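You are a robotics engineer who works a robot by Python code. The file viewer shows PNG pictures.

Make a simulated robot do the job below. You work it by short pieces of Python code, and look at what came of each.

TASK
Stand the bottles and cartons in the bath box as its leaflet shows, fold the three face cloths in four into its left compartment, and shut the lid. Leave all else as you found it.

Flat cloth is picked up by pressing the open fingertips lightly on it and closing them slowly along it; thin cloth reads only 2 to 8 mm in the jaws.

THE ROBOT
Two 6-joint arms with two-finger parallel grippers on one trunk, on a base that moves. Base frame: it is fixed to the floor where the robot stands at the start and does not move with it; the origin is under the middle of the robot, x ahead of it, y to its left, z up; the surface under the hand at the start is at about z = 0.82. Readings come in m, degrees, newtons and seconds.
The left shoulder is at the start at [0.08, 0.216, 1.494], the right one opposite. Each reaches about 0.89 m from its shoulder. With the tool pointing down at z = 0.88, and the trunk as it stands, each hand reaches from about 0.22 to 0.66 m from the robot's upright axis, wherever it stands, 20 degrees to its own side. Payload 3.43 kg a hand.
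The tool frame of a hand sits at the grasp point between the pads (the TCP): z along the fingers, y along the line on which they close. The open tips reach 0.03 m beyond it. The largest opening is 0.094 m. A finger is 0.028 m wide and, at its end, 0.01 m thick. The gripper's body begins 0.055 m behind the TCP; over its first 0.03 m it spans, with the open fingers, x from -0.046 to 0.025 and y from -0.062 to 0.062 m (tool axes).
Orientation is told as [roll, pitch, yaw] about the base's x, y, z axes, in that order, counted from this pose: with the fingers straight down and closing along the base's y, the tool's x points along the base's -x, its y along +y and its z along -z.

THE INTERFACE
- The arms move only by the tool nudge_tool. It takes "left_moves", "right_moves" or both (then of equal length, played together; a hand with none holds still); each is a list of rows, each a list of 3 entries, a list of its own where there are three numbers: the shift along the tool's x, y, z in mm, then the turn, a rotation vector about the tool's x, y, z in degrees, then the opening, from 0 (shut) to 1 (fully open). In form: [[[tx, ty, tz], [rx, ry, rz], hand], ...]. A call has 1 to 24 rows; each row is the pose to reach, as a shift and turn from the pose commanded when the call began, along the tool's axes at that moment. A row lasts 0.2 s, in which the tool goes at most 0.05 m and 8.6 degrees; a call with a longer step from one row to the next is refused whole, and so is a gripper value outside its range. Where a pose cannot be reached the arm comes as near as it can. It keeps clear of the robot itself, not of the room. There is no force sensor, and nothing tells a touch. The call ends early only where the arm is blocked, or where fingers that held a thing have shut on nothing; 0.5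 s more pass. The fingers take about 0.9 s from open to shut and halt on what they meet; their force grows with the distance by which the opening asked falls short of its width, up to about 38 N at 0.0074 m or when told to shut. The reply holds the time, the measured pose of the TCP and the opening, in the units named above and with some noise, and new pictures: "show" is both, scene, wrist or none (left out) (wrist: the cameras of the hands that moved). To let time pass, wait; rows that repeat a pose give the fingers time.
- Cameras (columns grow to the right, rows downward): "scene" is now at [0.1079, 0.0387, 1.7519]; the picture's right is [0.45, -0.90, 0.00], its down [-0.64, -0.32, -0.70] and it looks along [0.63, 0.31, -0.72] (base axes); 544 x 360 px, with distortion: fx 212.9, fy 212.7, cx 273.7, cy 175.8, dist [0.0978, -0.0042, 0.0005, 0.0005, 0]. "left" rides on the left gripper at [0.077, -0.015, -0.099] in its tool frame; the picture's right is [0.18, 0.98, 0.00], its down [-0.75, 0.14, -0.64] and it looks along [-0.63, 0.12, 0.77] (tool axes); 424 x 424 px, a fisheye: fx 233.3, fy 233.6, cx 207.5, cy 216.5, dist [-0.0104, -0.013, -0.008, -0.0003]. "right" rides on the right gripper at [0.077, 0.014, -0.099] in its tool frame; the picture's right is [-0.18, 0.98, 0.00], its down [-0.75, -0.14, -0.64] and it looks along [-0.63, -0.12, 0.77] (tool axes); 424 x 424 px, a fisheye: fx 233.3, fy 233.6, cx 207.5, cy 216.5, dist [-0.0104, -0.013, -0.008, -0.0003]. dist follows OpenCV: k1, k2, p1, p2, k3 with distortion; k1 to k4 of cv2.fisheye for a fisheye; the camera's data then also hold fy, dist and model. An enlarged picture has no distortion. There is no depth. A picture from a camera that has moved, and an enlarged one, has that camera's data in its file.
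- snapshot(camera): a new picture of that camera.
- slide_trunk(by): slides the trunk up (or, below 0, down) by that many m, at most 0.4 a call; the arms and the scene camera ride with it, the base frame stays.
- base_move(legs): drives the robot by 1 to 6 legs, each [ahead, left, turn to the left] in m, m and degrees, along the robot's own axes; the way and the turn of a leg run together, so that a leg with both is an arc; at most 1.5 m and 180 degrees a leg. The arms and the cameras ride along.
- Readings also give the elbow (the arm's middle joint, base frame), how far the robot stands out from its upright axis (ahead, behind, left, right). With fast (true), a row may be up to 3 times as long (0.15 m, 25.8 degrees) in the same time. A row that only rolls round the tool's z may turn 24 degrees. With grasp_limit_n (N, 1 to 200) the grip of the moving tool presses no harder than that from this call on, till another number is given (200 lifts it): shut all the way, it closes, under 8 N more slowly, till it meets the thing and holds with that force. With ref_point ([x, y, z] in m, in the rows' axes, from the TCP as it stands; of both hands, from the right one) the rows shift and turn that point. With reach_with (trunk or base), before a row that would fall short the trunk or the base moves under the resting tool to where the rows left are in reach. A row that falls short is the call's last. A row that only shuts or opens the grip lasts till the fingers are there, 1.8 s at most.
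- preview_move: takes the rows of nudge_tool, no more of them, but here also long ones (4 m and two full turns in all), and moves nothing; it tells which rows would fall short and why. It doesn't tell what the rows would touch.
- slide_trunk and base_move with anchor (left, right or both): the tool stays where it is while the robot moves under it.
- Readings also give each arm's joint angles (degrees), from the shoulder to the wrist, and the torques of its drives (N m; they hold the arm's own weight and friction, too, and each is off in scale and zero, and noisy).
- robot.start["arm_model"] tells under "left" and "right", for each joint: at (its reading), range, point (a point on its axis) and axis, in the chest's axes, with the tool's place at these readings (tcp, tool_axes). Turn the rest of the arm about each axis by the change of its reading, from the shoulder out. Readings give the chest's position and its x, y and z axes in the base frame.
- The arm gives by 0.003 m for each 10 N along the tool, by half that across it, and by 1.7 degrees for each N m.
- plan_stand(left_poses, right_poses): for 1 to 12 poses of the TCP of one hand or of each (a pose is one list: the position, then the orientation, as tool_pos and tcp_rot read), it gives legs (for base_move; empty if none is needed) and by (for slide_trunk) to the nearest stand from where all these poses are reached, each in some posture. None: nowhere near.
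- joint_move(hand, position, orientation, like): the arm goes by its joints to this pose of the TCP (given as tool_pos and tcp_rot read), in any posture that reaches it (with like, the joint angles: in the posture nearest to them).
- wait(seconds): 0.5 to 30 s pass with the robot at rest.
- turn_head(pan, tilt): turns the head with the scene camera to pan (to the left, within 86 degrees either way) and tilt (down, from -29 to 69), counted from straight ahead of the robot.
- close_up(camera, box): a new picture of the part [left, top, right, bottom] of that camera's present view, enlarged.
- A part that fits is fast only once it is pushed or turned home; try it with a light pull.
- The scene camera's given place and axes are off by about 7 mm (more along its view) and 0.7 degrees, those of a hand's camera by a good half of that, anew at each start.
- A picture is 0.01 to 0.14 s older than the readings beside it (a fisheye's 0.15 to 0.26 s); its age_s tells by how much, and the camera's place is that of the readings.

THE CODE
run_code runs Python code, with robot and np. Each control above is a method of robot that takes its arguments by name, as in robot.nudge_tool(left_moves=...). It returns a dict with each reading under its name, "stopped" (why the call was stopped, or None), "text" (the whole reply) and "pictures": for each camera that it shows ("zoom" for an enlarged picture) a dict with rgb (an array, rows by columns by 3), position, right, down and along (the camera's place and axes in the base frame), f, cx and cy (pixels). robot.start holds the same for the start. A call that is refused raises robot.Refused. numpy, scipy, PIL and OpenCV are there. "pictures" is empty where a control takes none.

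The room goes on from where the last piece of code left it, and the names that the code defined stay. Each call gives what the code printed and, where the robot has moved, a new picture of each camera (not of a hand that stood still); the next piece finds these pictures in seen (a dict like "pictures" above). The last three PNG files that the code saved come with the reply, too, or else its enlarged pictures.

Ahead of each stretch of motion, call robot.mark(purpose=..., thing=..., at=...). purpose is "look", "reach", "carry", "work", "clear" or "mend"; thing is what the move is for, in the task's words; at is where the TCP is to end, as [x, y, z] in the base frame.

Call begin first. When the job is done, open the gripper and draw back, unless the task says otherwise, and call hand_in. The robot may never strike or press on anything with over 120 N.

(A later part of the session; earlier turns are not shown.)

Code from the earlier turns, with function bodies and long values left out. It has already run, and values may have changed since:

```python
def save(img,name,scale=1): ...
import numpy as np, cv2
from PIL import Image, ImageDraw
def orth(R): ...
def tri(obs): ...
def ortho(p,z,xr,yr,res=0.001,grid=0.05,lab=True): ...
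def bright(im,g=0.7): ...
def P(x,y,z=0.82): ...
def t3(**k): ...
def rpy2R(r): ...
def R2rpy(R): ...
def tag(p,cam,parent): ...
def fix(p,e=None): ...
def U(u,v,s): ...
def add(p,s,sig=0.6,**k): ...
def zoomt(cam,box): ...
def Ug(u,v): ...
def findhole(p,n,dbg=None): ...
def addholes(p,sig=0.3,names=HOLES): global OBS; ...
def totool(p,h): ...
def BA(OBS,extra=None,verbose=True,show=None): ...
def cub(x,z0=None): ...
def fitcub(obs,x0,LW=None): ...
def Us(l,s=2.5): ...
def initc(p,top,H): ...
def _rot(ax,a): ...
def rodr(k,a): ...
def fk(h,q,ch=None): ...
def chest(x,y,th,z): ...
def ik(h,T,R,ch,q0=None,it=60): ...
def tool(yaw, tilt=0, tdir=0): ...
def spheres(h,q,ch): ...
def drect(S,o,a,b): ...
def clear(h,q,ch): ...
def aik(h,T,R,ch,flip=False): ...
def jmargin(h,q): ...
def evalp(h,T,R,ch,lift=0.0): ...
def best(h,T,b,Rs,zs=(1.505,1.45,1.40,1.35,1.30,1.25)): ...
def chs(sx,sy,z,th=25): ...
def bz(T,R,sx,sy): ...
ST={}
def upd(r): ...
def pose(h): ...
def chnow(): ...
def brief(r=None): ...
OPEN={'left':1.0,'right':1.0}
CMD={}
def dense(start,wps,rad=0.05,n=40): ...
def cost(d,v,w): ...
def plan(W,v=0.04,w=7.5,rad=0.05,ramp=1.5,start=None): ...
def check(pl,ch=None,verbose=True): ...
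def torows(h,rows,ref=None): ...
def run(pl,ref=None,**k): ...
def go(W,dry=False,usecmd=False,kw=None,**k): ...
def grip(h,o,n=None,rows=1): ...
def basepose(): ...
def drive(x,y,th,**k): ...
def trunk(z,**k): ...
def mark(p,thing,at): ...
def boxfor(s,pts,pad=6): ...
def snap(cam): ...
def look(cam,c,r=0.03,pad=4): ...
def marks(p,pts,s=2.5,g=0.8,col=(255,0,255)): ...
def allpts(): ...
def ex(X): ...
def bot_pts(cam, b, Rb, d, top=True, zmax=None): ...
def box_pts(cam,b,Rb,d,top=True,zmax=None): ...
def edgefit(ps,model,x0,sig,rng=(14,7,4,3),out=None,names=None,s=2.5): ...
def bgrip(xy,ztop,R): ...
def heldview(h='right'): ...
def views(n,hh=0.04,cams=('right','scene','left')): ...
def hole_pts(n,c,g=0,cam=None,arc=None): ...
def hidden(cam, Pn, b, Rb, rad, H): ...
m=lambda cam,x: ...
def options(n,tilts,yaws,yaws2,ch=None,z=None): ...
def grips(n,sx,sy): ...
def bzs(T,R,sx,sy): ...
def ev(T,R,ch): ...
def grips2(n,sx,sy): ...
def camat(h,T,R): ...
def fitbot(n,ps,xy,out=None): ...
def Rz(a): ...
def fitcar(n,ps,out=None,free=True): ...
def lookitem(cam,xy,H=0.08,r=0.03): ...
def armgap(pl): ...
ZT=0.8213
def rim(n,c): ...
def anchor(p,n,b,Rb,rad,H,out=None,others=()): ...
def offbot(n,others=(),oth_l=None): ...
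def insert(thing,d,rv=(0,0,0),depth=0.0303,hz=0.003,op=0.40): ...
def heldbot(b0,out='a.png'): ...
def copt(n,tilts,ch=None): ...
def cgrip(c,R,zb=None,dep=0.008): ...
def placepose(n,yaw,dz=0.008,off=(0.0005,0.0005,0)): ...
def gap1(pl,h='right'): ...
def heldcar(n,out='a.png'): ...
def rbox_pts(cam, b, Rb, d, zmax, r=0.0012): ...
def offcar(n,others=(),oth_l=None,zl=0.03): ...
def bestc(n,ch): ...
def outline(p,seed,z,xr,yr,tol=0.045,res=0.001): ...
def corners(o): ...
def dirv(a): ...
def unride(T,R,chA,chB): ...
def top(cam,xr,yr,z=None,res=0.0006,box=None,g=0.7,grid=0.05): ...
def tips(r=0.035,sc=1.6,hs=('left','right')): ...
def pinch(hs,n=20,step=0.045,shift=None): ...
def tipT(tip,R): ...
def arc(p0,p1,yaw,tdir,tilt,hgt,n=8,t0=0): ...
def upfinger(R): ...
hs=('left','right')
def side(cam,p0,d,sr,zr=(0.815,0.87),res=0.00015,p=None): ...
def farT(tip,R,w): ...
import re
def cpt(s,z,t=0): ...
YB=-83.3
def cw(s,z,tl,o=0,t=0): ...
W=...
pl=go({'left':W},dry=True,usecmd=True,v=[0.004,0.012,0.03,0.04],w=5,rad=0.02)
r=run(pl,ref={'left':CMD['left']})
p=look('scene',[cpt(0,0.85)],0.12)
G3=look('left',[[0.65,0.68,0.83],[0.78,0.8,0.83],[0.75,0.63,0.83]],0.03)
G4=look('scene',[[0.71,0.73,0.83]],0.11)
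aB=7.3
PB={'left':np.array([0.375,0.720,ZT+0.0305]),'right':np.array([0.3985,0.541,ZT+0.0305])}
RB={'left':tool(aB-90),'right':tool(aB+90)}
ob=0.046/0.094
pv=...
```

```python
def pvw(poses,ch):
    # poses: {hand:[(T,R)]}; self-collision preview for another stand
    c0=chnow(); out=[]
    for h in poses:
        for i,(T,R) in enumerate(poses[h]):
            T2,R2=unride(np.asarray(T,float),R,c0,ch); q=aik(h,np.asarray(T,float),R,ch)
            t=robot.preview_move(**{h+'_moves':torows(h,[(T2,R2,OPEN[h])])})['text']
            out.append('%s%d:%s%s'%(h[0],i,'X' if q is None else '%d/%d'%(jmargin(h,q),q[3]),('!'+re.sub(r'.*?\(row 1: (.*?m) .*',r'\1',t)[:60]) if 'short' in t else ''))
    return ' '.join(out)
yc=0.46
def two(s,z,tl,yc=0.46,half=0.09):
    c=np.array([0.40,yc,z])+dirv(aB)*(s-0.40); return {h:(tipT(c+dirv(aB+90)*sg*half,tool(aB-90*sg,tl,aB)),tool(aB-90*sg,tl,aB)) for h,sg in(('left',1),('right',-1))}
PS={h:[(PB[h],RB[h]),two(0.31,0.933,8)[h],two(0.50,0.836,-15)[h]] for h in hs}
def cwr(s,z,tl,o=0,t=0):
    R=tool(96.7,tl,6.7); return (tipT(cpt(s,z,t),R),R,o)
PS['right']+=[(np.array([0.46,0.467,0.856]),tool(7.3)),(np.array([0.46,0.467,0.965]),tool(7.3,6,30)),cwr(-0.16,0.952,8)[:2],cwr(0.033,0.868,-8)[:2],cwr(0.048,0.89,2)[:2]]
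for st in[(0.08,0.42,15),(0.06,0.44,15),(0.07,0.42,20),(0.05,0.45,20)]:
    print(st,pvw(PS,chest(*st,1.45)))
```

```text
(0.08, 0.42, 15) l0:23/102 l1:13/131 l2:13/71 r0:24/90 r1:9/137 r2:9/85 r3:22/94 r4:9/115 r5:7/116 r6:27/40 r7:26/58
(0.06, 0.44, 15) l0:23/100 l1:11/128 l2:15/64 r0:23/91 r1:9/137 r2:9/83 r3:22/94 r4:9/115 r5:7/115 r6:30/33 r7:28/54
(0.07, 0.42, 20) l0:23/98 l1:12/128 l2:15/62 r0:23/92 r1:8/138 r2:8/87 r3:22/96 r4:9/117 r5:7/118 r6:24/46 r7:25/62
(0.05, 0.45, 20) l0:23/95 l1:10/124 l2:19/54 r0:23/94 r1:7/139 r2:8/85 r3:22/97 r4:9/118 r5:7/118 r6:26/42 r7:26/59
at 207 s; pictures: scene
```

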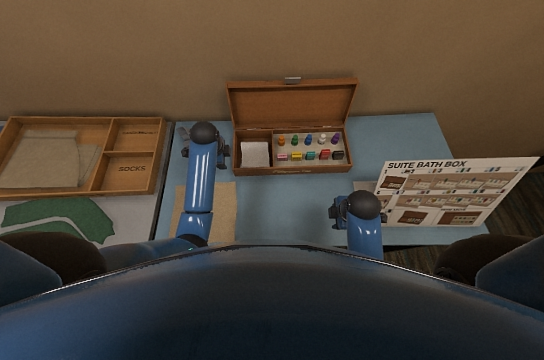

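```python
mark('reach','beige face cloth',PB['left'])
r=drive(0.065,0.42,20); brief(r)
a=top('scene',(0.2,0.56),(0.46,0.82),z=0.825,res=0.00055); b=top('left',(0.2,0.56),(0.46,0.82),z=0.825,res=0.00055,box='raw')
save(np.hstack([a,b]),'b.png')
G5=look('left',[[0.63,0.68,0.83],[0.78,0.84,0.83],[0.75,0.63,0.83]],0.02); save(bright(G5['rgb'],.7),'a.png',2.2)
```

```text
t 208.8 stopped: None | chest [0.0646, 0.4211, 1.4502] base [0.0669, 0.423, 20.1]
  left [0.4528, 0.7682, 0.9654] [9.9, -0.4, -67.3] w 0.0459 q [-3.6, 3.4, 0.0, 107.1, -0.7, -100.6, -84.0] tq [-0.3, 10.16, 0.28, 7.1, 0.0, 0.22, -0.04]
  right [0.3906, 0.3073, 0.9708] [-6.0, 0.2, 110.0] w 0.0532 q [0.8, -30.0, 0.0, 136.8, -0.1, -100.9, -90.7] tq [-0.39, 0.78, 0.05, 7.75, 0.08, 0.37, 0.09]
at 209 s; pictures: scene, right, left, b.png, a.png
```

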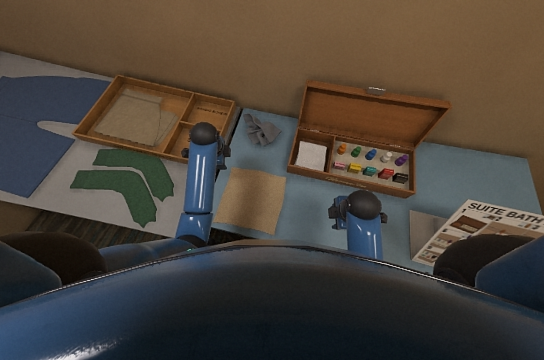

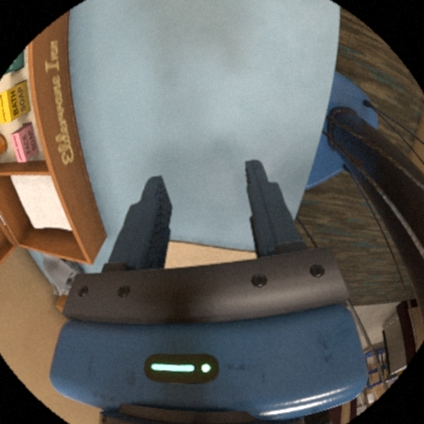

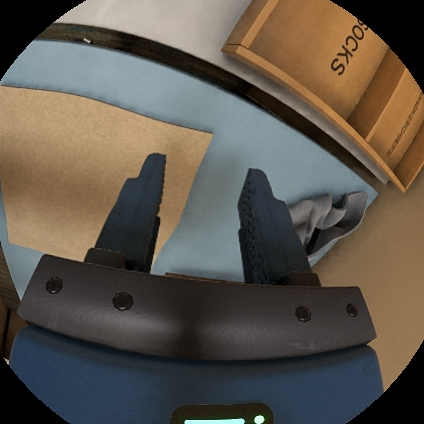

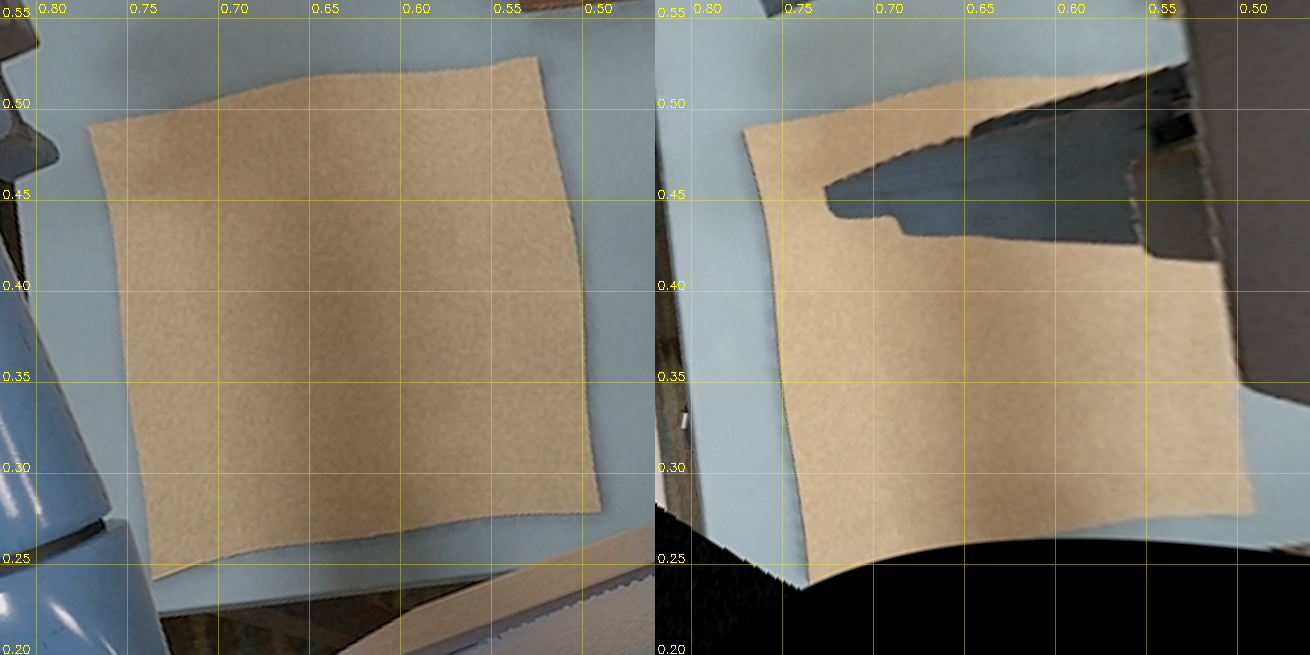

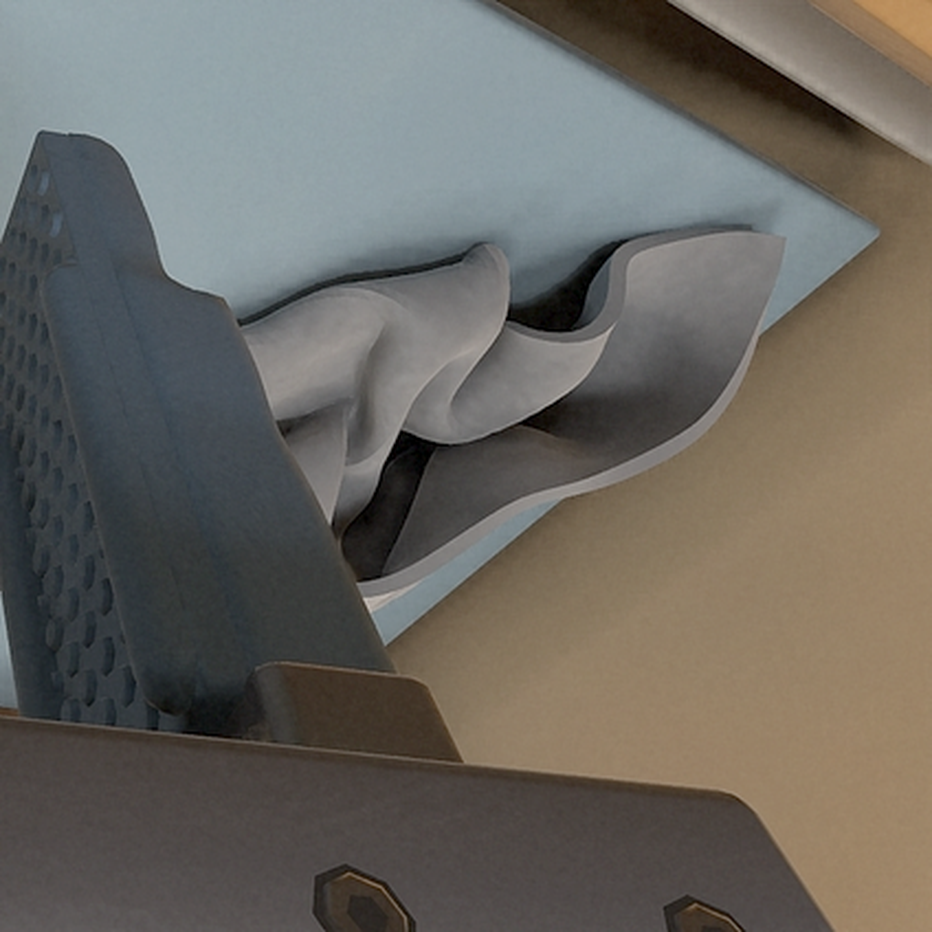

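```python
G6=look('scene',[[0.71,0.73,0.83]],0.11)
aB=8.3; PB={'left':np.array([0.373,0.7195,ZT+0.0305]),'right':np.array([0.400,0.5415,ZT+0.0305])}
RB={'left':tool(aB-90),'right':tool(aB+90)}; ob=0.046/0.094
W={h:[(PB[h]+[0,0,0.04],RB[h],ob),(PB[h]+[0,0,0.009],RB[h],ob),(PB[h],RB[h],ob)] for h in hs}
pl=go(W,dry=True,v=[0.04,0.02,0.006],w=8,rad=0.025); print(armgap(pl)); assert check(pl,verbose=False)
pv=robot.preview_move(**{h+'_moves':torows(h,pl[h]) for h in hs}); print(pv['text']); assert 'short' not in pv['text']
r=run(pl); brief(r); save(tips(0.05),'a.png')
```

```text
left rows 11 clear(leaf,lid,wall) [0.667 0.334 0.323] at [10  0  0] jmargin 14@0 min elbow 98 max dq 3 end q [ -7.  -6.   0.  98.  -0. -91. -94.]
right rows 11 clear(leaf,lid,wall) [0.221 0.289 0.397] at [ 0  7 10] jmargin 12@0 min elbow 92 max dq 11 end q [-38.  -1.   0.  92.   0. -91. -40.]
(np.float64(0.084), 7)
every row is in reach
t 211.5 stopped: None | chest [0.0648, 0.4193, 1.4503] base [0.0671, 0.4227, 20.1]
  left [0.3738, 0.7183, 0.8536] [0.0, 0.1, -81.5] w 0.0459 q [-7.5, -6.4, 0.0, 98.0, -0.1, -91.7, -94.0] tq [-0.6, 4.76, 0.58, 5.59, 0.12, -0.04, -0.01]
  right [0.4007, 0.5408, 0.8541] [-0.1, -0.1, 98.4] w 0.0442 q [-37.8, -0.9, 0.0, 92.5, 0.0, -91.4, -40.5] tq [-0.39, 8.53, 0.41, 6.25, 0.24, 0.39, 0.02]
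at 212 s; pictures: scene, right, left, a.png
```

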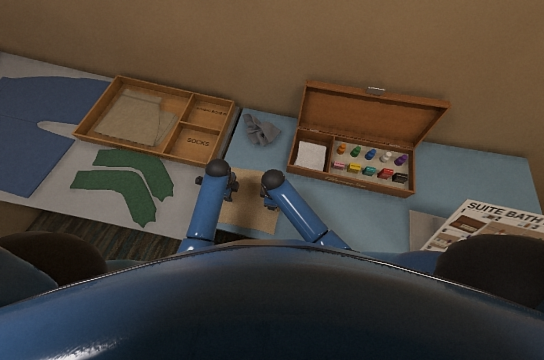

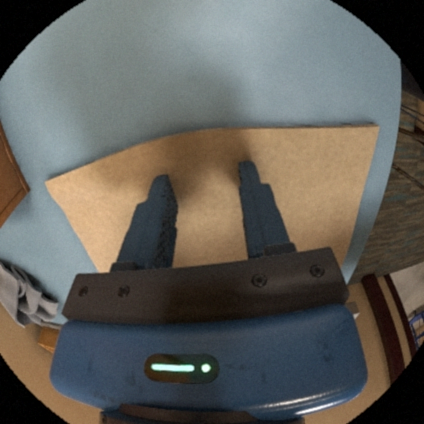

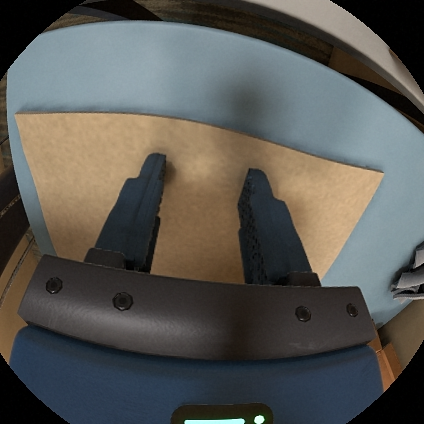

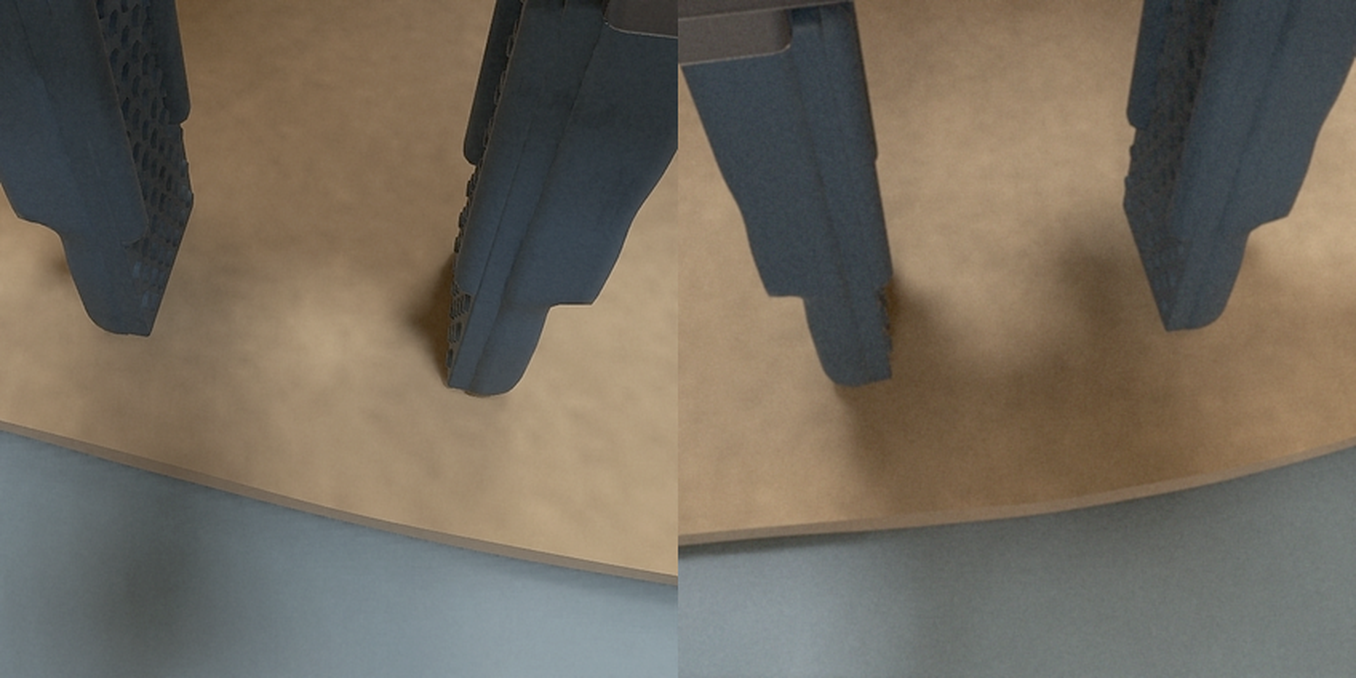

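```python
mark('work','beige face cloth',PB['left'])
r=pinch(hs,n=20,step=0.06)
assert all(0.002<ST[h+'_gripper_width']<0.008 for h in hs)
E=two(0.305,0.936,8)
W={h:[(PB[h]+[0,0,0.05],RB[h],0),(tipT(PB[h]+[-0.005,-0.005,0.082],tool(aB-90*sg,7,aB)),tool(aB-90*sg,7,aB),0),(*E[h],0)] for h,sg in(('left',1),('right',-1))}
pl=go(W,dry=True,usecmd=True,v=[0.018,0.022,0.03],w=8,rad=0.025); print(armgap(pl)); assert check(pl,verbose=False)
pv=robot.preview_move(**{h+'_moves':torows(h,pl[h],CMD[h]) for h in hs}); print(pv['text']); assert 'short' not in pv['text']
mark('work','beige face cloth',two(0.49,0.836,-15)['left'][0])
r=run(pl,ref=dict(CMD)); brief(r)
L=[]
for h in hs:
    T,R=pose(h); p=look(h,[T+[0,0,-0.13],T+[0,0,-0.03]],0.05); L.append(np.rot90(bright(p['rgb'],.8),2))
save(np.hstack(L),'a.png',1.6)
```

```text
pinch [0.0056, 0.0056] None
left rows 14 clear(leaf,lid,wall) [0.507 0.343 0.403] at [13  0  1] jmargin 11@6 min elbow 99 max dq 7 end q [ -51.  -19.    0.  129.   -5. -104.  -52.]
right rows 14 clear(leaf,lid,wall) [0.299 0.289 0.397] at [13  1  0] jmargin 8@6 min elbow 93 max dq 6 end q [-36. -37.   0. 139.  -6. -97. -43.]
(np.float64(0.084), 5)
every row is in reach
t 219.5 stopped: None | chest [0.0661, 0.4203, 1.4502] base [0.0671, 0.4227, 20.1]
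  left [0.2903, 0.534, 0.9654] [7.8, 0.0, -81.8] w 0.005 q [-51.7, -18.7, 0.0, 128.7, -5.2, -103.9, -51.7] tq [0.03, 3.14, 0.49, 7.12, -0.27, 0.01, -0.02]
  right [0.316, 0.3563, 0.9655] [-8.0, -0.1, 98.3] w 0.0053 q [-35.7, -37.1, 0.0, 139.1, -5.9, -96.5, -43.5] tq [-0.69, -0.83, 0.17, 7.3, -0.2, 0.11, 0.09]
at 220 s; pictures: scene, right, left, a.png
```

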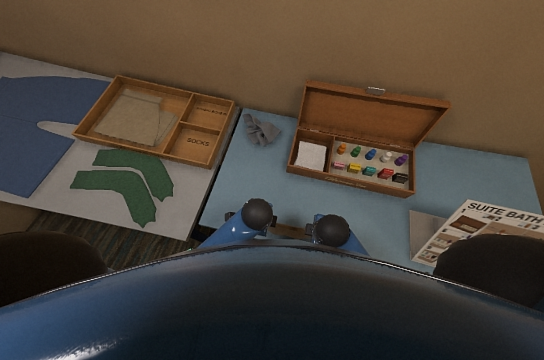

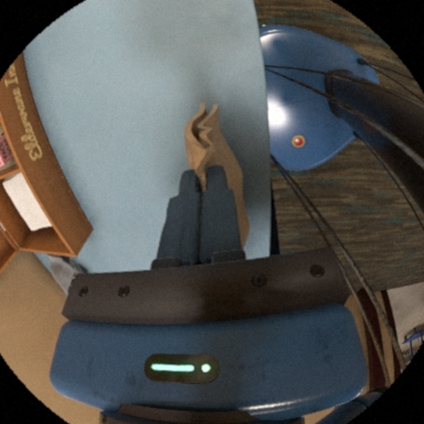

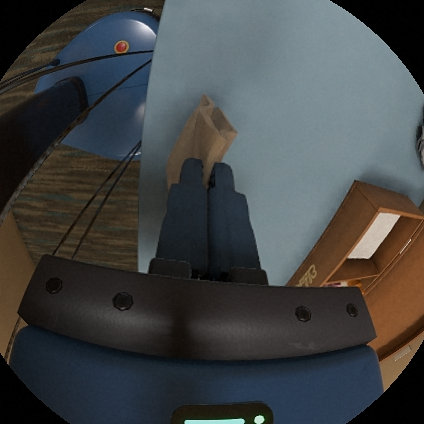

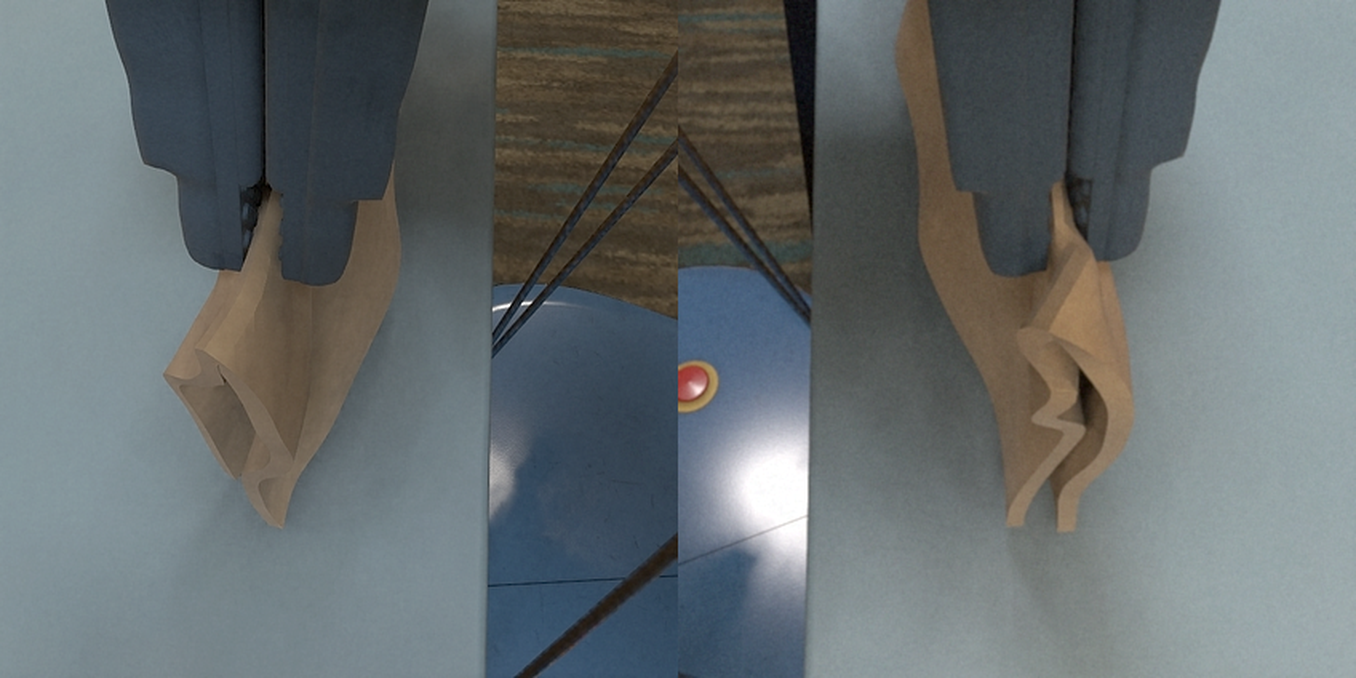

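```python
def Wtwo(L,**k):
    return {h:[(*two(s,z,tl,**k)[h],o) for s,z,tl,o in L] for h in hs}
W=Wtwo([(0.392,0.897,0,0),(0.445,0.858,-8,0),(0.480,0.836,-15,0)])
pl=go(W,dry=True,usecmd=True,v=[0.022,0.02,0.015],w=8,rad=0.025); print(armgap(pl)); assert check(pl,verbose=False)
r=run(pl,ref=dict(CMD)); brief(r)
a=top('left',(0.32,0.54),(0.30,0.64),z=0.829,res=0.0005,box='raw'); b=top('right',(0.32,0.54),(0.30,0.64),z=0.829,res=0.0005,box='raw')
save(np.hstack([a,b]),'b.png'); save(tips(0.06),'a.png')
```

```text
left rows 13 clear(leaf,lid,wall) [0.498 0.197 0.29 ] at [ 7 12 12] jmargin 10@4 min elbow 68 max dq 6 end q [ -30.   19.    0.   68.    5. -101.  -71.]
right rows 13 clear(leaf,lid,wall) [0.255 0.192 0.285] at [ 7 12 12] jmargin 9@12 min elbow 90 max dq 6 end q [  -3.    2.    0.   90.    4. -106.  -74.]
(np.float64(0.084), 12)
t 224.0 stopped: None | chest [0.066, 0.4199, 1.4502] base [0.0671, 0.4227, 20.1]
  left [0.475, 0.5607, 0.8646] [-14.8, 0.0, -81.7] w 0.0048 q [-30.1, 18.9, 0.0, 67.7, 4.7, -100.5, -71.4] tq [-0.29, 14.33, 0.38, 6.5, -0.1, -0.47, 0.04]
  right [0.5005, 0.3835, 0.8645] [14.8, 0.0, 98.4] w 0.0053 q [-3.4, 1.9, 0.0, 90.0, 3.9, -106.2, -74.3] tq [-0.23, 10.41, 0.25, 6.96, 0.1, -0.2, 0.04]
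at 224 s; pictures: scene, right, left, b.png, a.png
```

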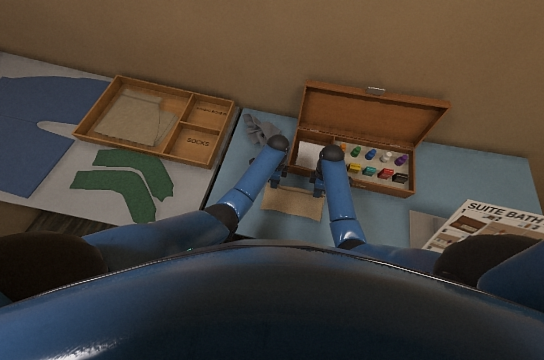

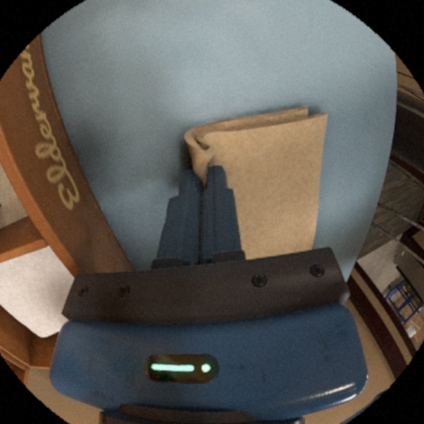

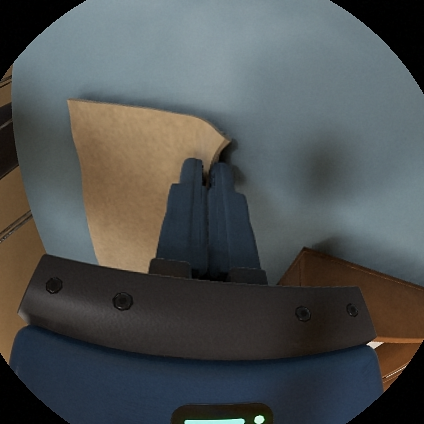

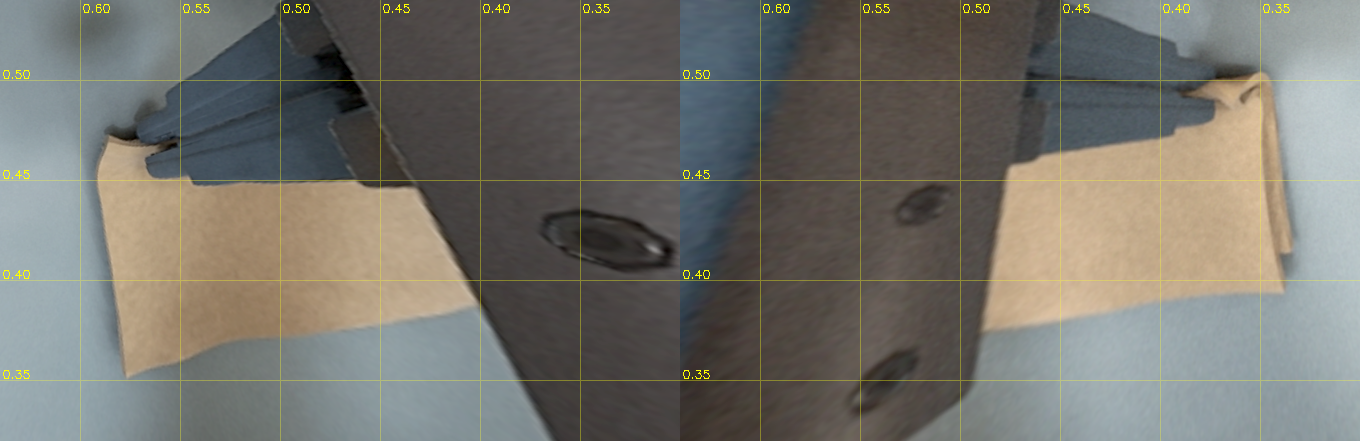

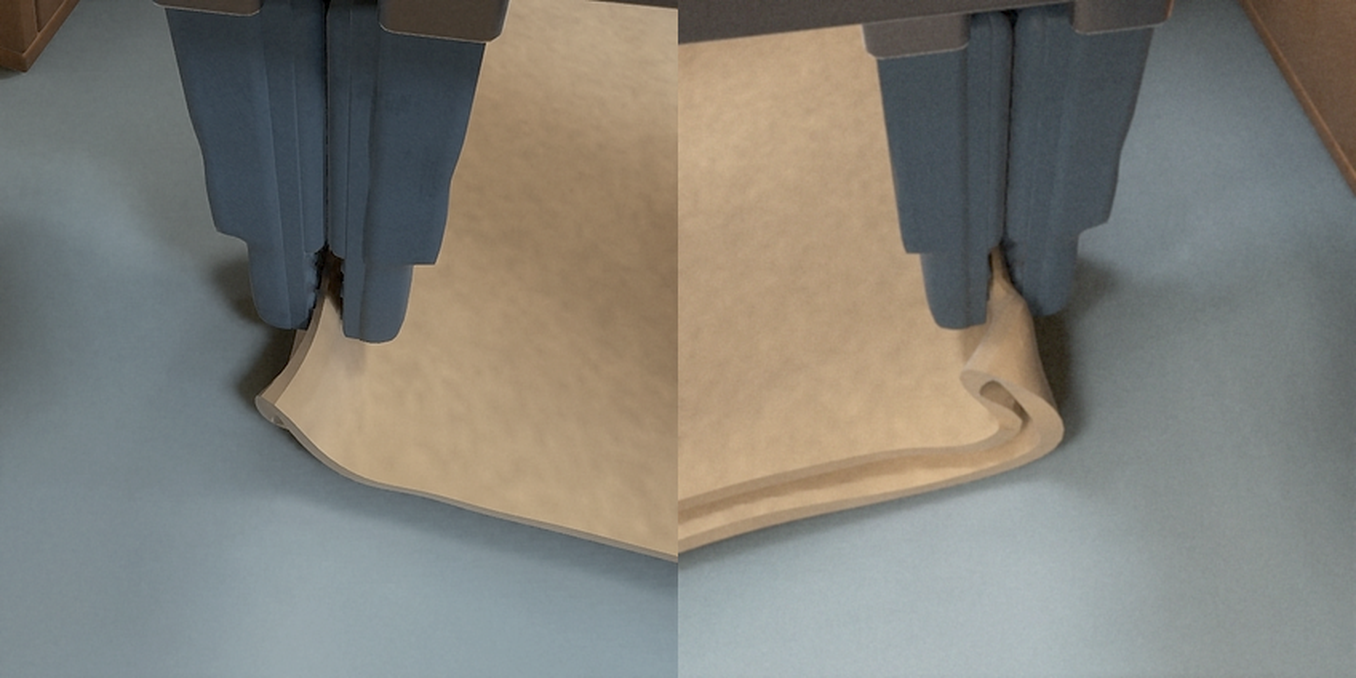

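```python
W=Wtwo([(0.502,0.839,-11,0)])
pl=go(W,dry=True,usecmd=True,v=0.008,w=8,rad=0.025); assert check(pl,verbose=False)
r=run(pl,ref=dict(CMD)); brief(r)
a=top('left',(0.32,0.54),(0.30,0.64),z=0.829,res=0.0005,box='raw'); b=top('right',(0.32,0.54),(0.30,0.64),z=0.829,res=0.0005,box='raw')
save(np.hstack([a,b]),'b.png')
L=[]
for h,sg in(('left',1),('right',-1)):
    c=np.array([0.40,0.46,0.83])+dirv(aB+90)*sg*0.125; p=look(h,[c+dirv(aB)*-0.02,c+dirv(aB)*0.12],0.02); im=np.rot90(bright(p['rgb'],.8),2); L.append(np.array(Image.fromarray(im).resize((680,int(680*im.shape[0]/im.shape[1])),Image.LANCZOS))[:680]) 
hh=min(l.shape[0] for l in L); save(np.hstack([l[:hh] for l in L]),'a.png')
```

```text
left rows 5 clear(leaf,lid,wall) [0.502 0.184 0.28 ] at [0 4 4] jmargin 15@0 min elbow 68 max dq 1 end q [-30.  20.   0.  68.   3. -98. -72.]
right rows 5 clear(leaf,lid,wall) [0.268 0.179 0.275] at [0 4 4] jmargin 9@0 min elbow 90 max dq 1 end q [  -3.    3.    0.   90.    3. -104.  -75.]
t 225.9 stopped: None | chest [0.0659, 0.4199, 1.4502] base [0.0671, 0.4227, 20.1]
  left [0.4939, 0.564, 0.8687] [-11.0, 0.1, -81.8] w 0.0048 q [-29.9, 19.7, 0.0, 67.7, 3.3, -97.9, -71.8] tq [0.06, 15.12, 0.46, 6.92, -0.02, -0.43, -0.01]
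  right [0.5199, 0.3861, 0.8682] [11.4, -0.2, 98.4] w 0.0053 q [-2.9, 3.0, 0.0, 89.9, 3.2, -103.9, -75.0] tq [0.07, 10.7, 0.2, 7.45, 0.15, -0.16, -0.05]
at 226 s; pictures: scene, right, left, b.png, a.png
```

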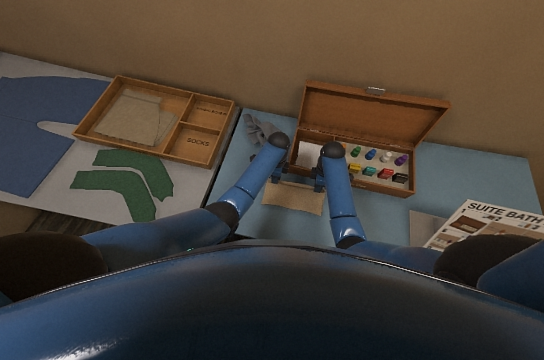

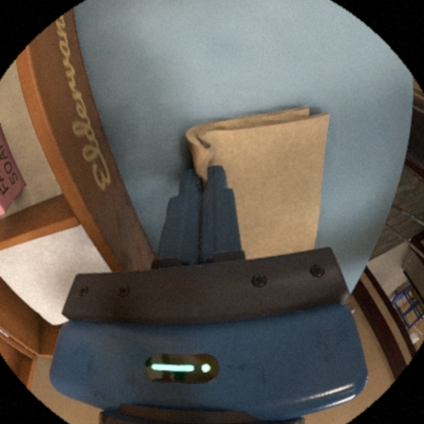

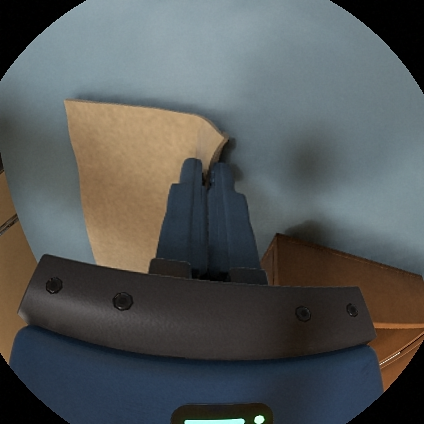

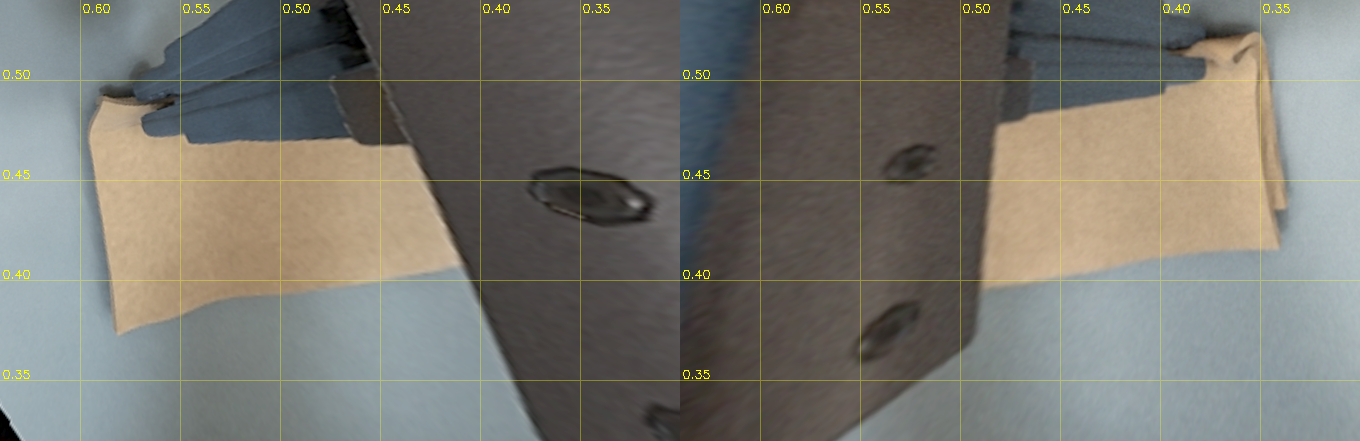

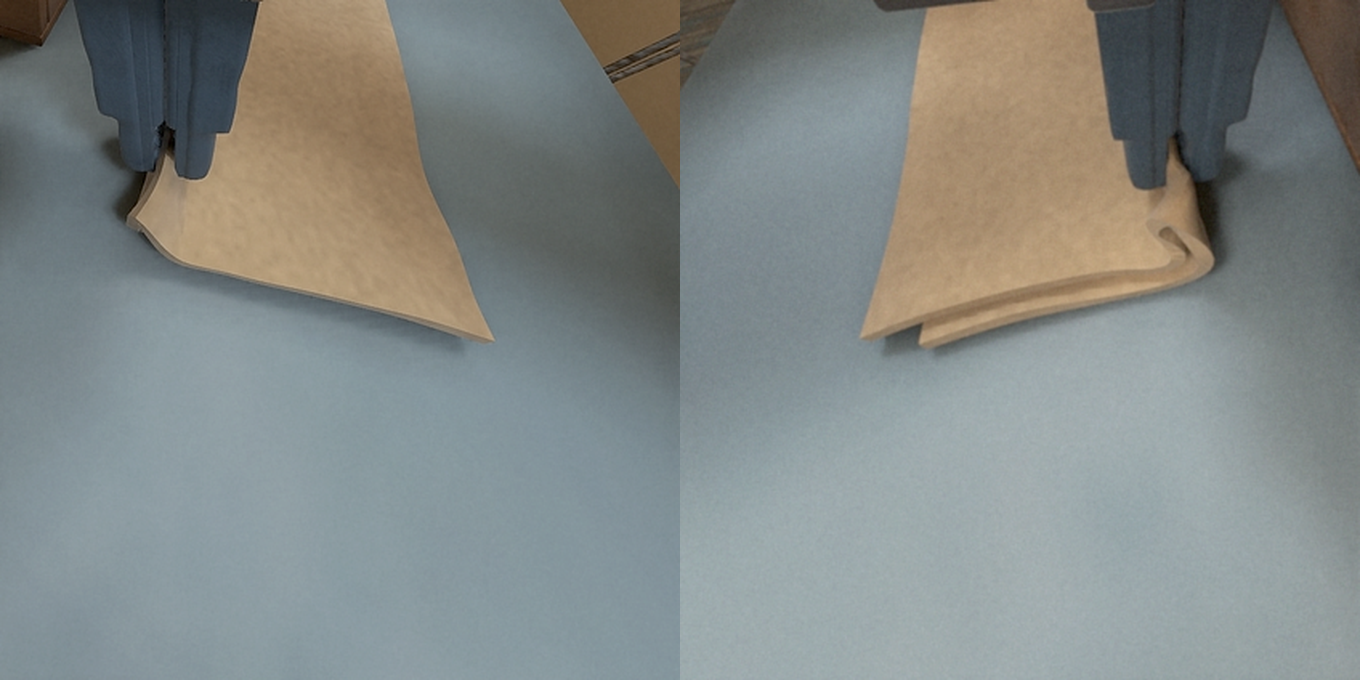

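```python
W=Wtwo([(0.506,0.839,-6,0.020/0.094),(0.521,0.848,3,0.020/0.094),(0.515,0.885,5,0.03/0.094)])
ow=0.058/0.094
PW=np.array([0.40,0.46,0])+dirv(aB)*0.063+[0,0,ZT+0.034]
W['left'].append((np.array([0.50,0.72,0.96]),tool(-75,10,15),0.045/0.094))
W['right'].append((PW+[0,0,0.05],tool(aB),ow))
pl=go(W,dry=True,usecmd=True,v=[0.004,0.008,0.025,0.04],w=8,rad=0.02); print(armgap(pl)); assert check(pl,verbose=False)
pv=robot.preview_move(**{h+'_moves':torows(h,pl[h],CMD[h]) for h in hs}); print(pv['text']); assert 'short' not in pv['text']
mark('clear','beige face cloth',W['right'][-1][0])
r=run(pl,ref=dict(CMD)); brief(r)
a=top('scene',(0.36,0.58),(0.30,0.64),z=0.829,res=0.0005); b=top('right',(0.36,0.58),(0.30,0.64),z=0.829,res=0.0005,box='raw')
save(np.hstack([a,b]),'b.png')
```

```text
left rows 17 clear(leaf,lid,wall) [0.5   0.185 0.276] at [ 3  0 16] jmargin 17@16 min elbow 69 max dq 6 end q [-11.   9.   0. 100.  -1. -98. -84.]
right rows 17 clear(leaf,lid,wall) [0.264 0.177 0.277] at [3 3 0] jmargin 13@0 min elbow 91 max dq 10 end q [ -22.   -3.    0.  104.   -0. -101.   34.]
(np.float64(0.082), 5)
every row is in reach
t 229.8 stopped: None | chest [0.0659, 0.42, 1.4502] base [0.0671, 0.4227, 20.1]
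  left [0.5004, 0.7194, 0.9604] [9.9, -0.2, -75.3] w 0.0448 q [-11.4, 8.6, 0.0, 99.8, -0.9, -98.5, -84.1] tq [-0.46, 12.65, 0.23, 6.81, -0.12, 0.31, -0.01]
  right [0.4618, 0.4688, 0.9046] [0.1, 0.0, 8.1] w 0.0582 q [-22.1, -3.6, 0.0, 104.4, 0.1, -100.9, 34.1] tq [0.22, 8.7, 0.34, 7.72, 0.28, 0.22, 0.12]
at 230 s; pictures: scene, right, left, b.png
```

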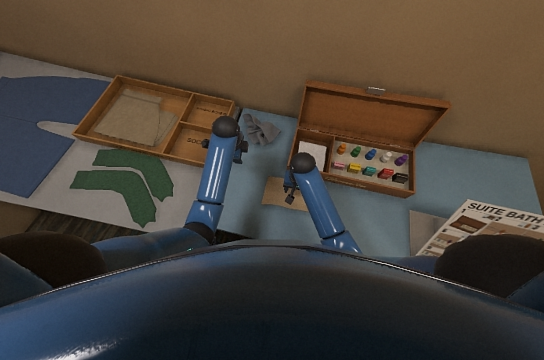

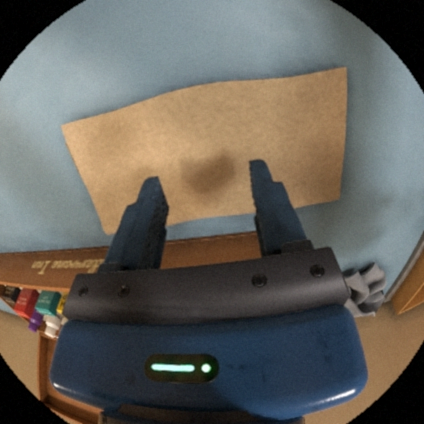

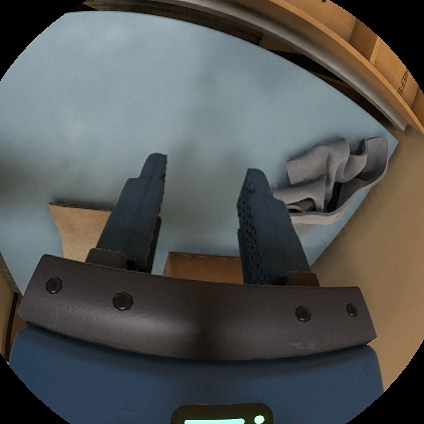

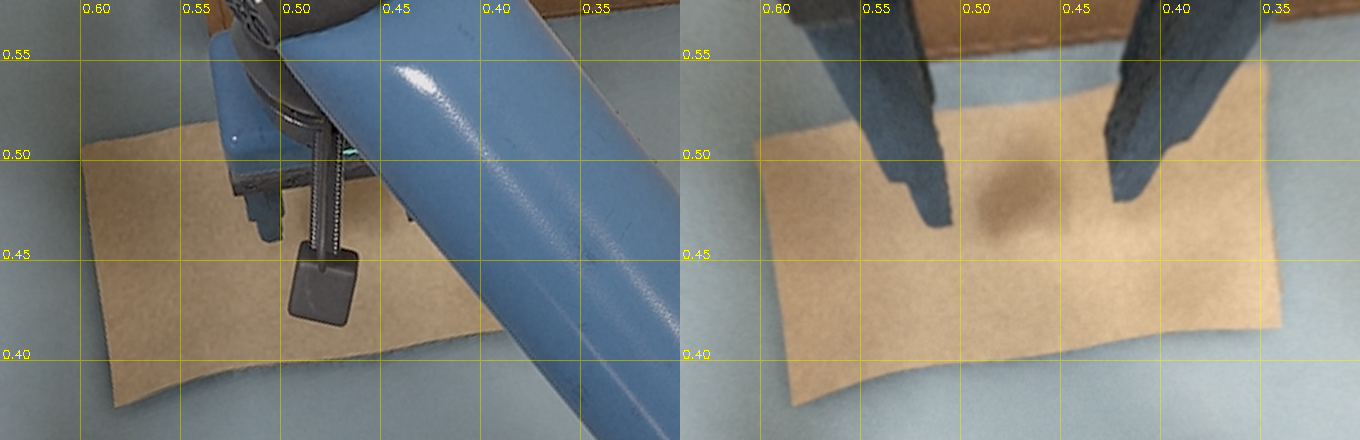

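```python
PW=np.array([0.464,0.4685,ZT+0.034]); RW=tool(7.8)
mark('reach','beige face cloth',PW)
r=go({'right':[(PW+[0,0,0.008],RW,ow),(PW,RW,ow)]},usecmd=True,v=[0.02,0.006],rad=0.02); print(ST['right_tool_pos'])
mark('work','beige face cloth',PW)
r=pinch(['right'],n=20,step=0.06)
p=look('right',[[0.40,0.46,0.83],[0.48,0.47,0.84]],0.04); save(np.rot90(bright(p['rgb'],.8),2),'a.png',2)
assert 0.008<ST['right_gripper_width']<0.016
W=[(PW+[-0.003,0,0.04],RW,0),(np.array([0.455,0.465,0.962]),tool(7.8,6,30),0),(np.array([0.46,0.445,0.980]),tool(52,8,20),0),cwr(-0.165,0.952,8)]
pl=go({'right':W},dry=True,usecmd=True,v=[0.018,0.025,0.035,0.035],w=8,rad=0.03); print(gap1(pl,'right')); assert check(pl,verbose=False)
mark('carry','beige face cloth',cpt(0.033,0.895))
r=run(pl,ref={'right':CMD['right']}); brief(r)
T,R=pose('right')
p=look('scene',[T+[0,0,-0.13],T,cpt(0,0.85)],0.08); save(bright(p['rgb'],.8),'b.png',2)
p=look('right',[T+[0,0,-0.13],T+[0,0,-0.03]],0.07); save(np.rot90(bright(p['rgb'],.8),2),'c.png',2)
```

```text
right rows 6 clear(leaf,lid,wall) [0.303 0.25  0.357] at [5 5 5] jmargin 15@0 min elbow 95 max dq 3 end q [-22.  -3.   0.  95.  -0. -92.  34.]
[0.464, 0.4687, 0.857]
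pinch [0.0188] stopped in row 7 (right hand): the held thing left the tool; the commanded pose is now the measured one
Traceback (most recent call last):
  File "code113", line 7, in <module>
    assert 0.008<ST['right_gripper_width']<0.016
           ^^^^^^^^^^^^^^^^^^^^^^^^^^^^^^^^^^^^^
AssertionError
at 240 s; pictures: scene, right, a.png
```

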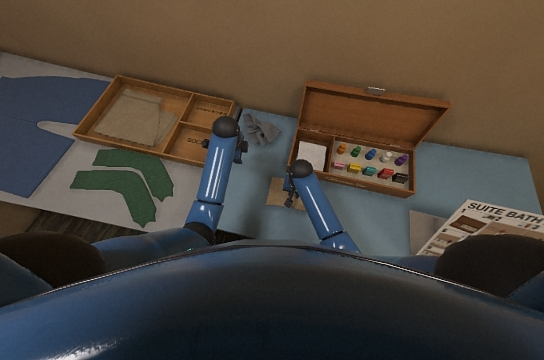

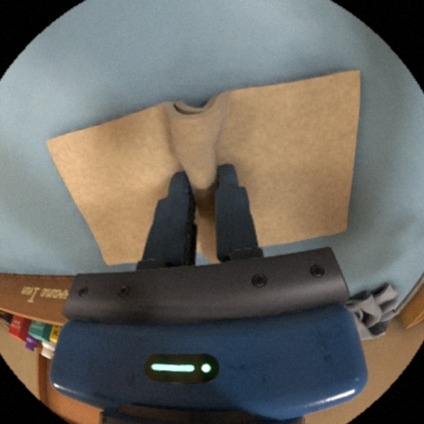

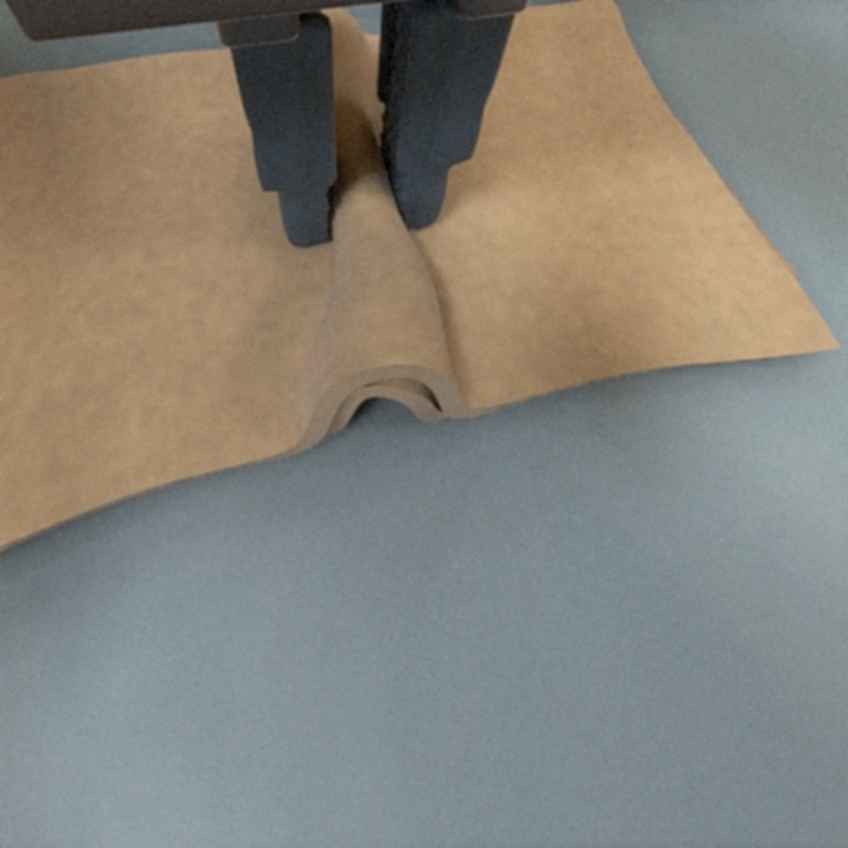

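```python
brief(); CMD['right']=pose('right')
r=grip('right',0,20,rows=3); brief(r)
p=look('right',[[0.40,0.46,0.83],[0.48,0.47,0.84]],0.04); save(np.rot90(bright(p['rgb'],.8),2),'a.png',2)
```

```text
t 239.7 stopped: stopped in row 7 (right hand): the held thing left the tool; the commanded pose is now the measured one | chest [0.0655, 0.42, 1.4502] base [0.0671, 0.4227, 20.1]
  left [0.5001, 0.7198, 0.9601] [9.9, -0.1, -75.3] w 0.0448 q [-11.3, 8.6, 0.0, 99.8, -0.9, -98.4, -84.2] tq [-0.29, 12.09, 0.43, 7.31, 0.0, 0.22, 0.03]
  right [0.464, 0.4694, 0.8578] [-0.2, -0.1, 7.6] w 0.0188 q [-22.0, -3.2, 0.0, 95.6, -0.2, -92.5, 34.5] tq [-0.5, 8.58, -0.05, 7.14, 0.1, 0.25, 0.12]
grip [0.0146] None
t 241.2 stopped: None | chest [0.0653, 0.4201, 1.4502] base [0.0671, 0.4227, 20.1]
  left [0.5, 0.7199, 0.9601] [10.0, -0.1, -75.3] w 0.0448 q [-11.4, 8.6, 0.0, 99.7, -0.9, -98.4, -84.2] tq [-0.48, 12.39, 0.26, 7.25, -0.03, 0.22, 0.05]
  right [0.4643, 0.4694, 0.8577] [0.0, -0.1, 7.6] w 0.0146 q [-21.9, -3.2, 0.0, 95.6, 0.0, -92.3, 34.4] tq [0.54, 7.59, 0.25, 6.51, -0.08, 0.29, -0.02]
at 241 s; pictures: scene, right, a.png
```

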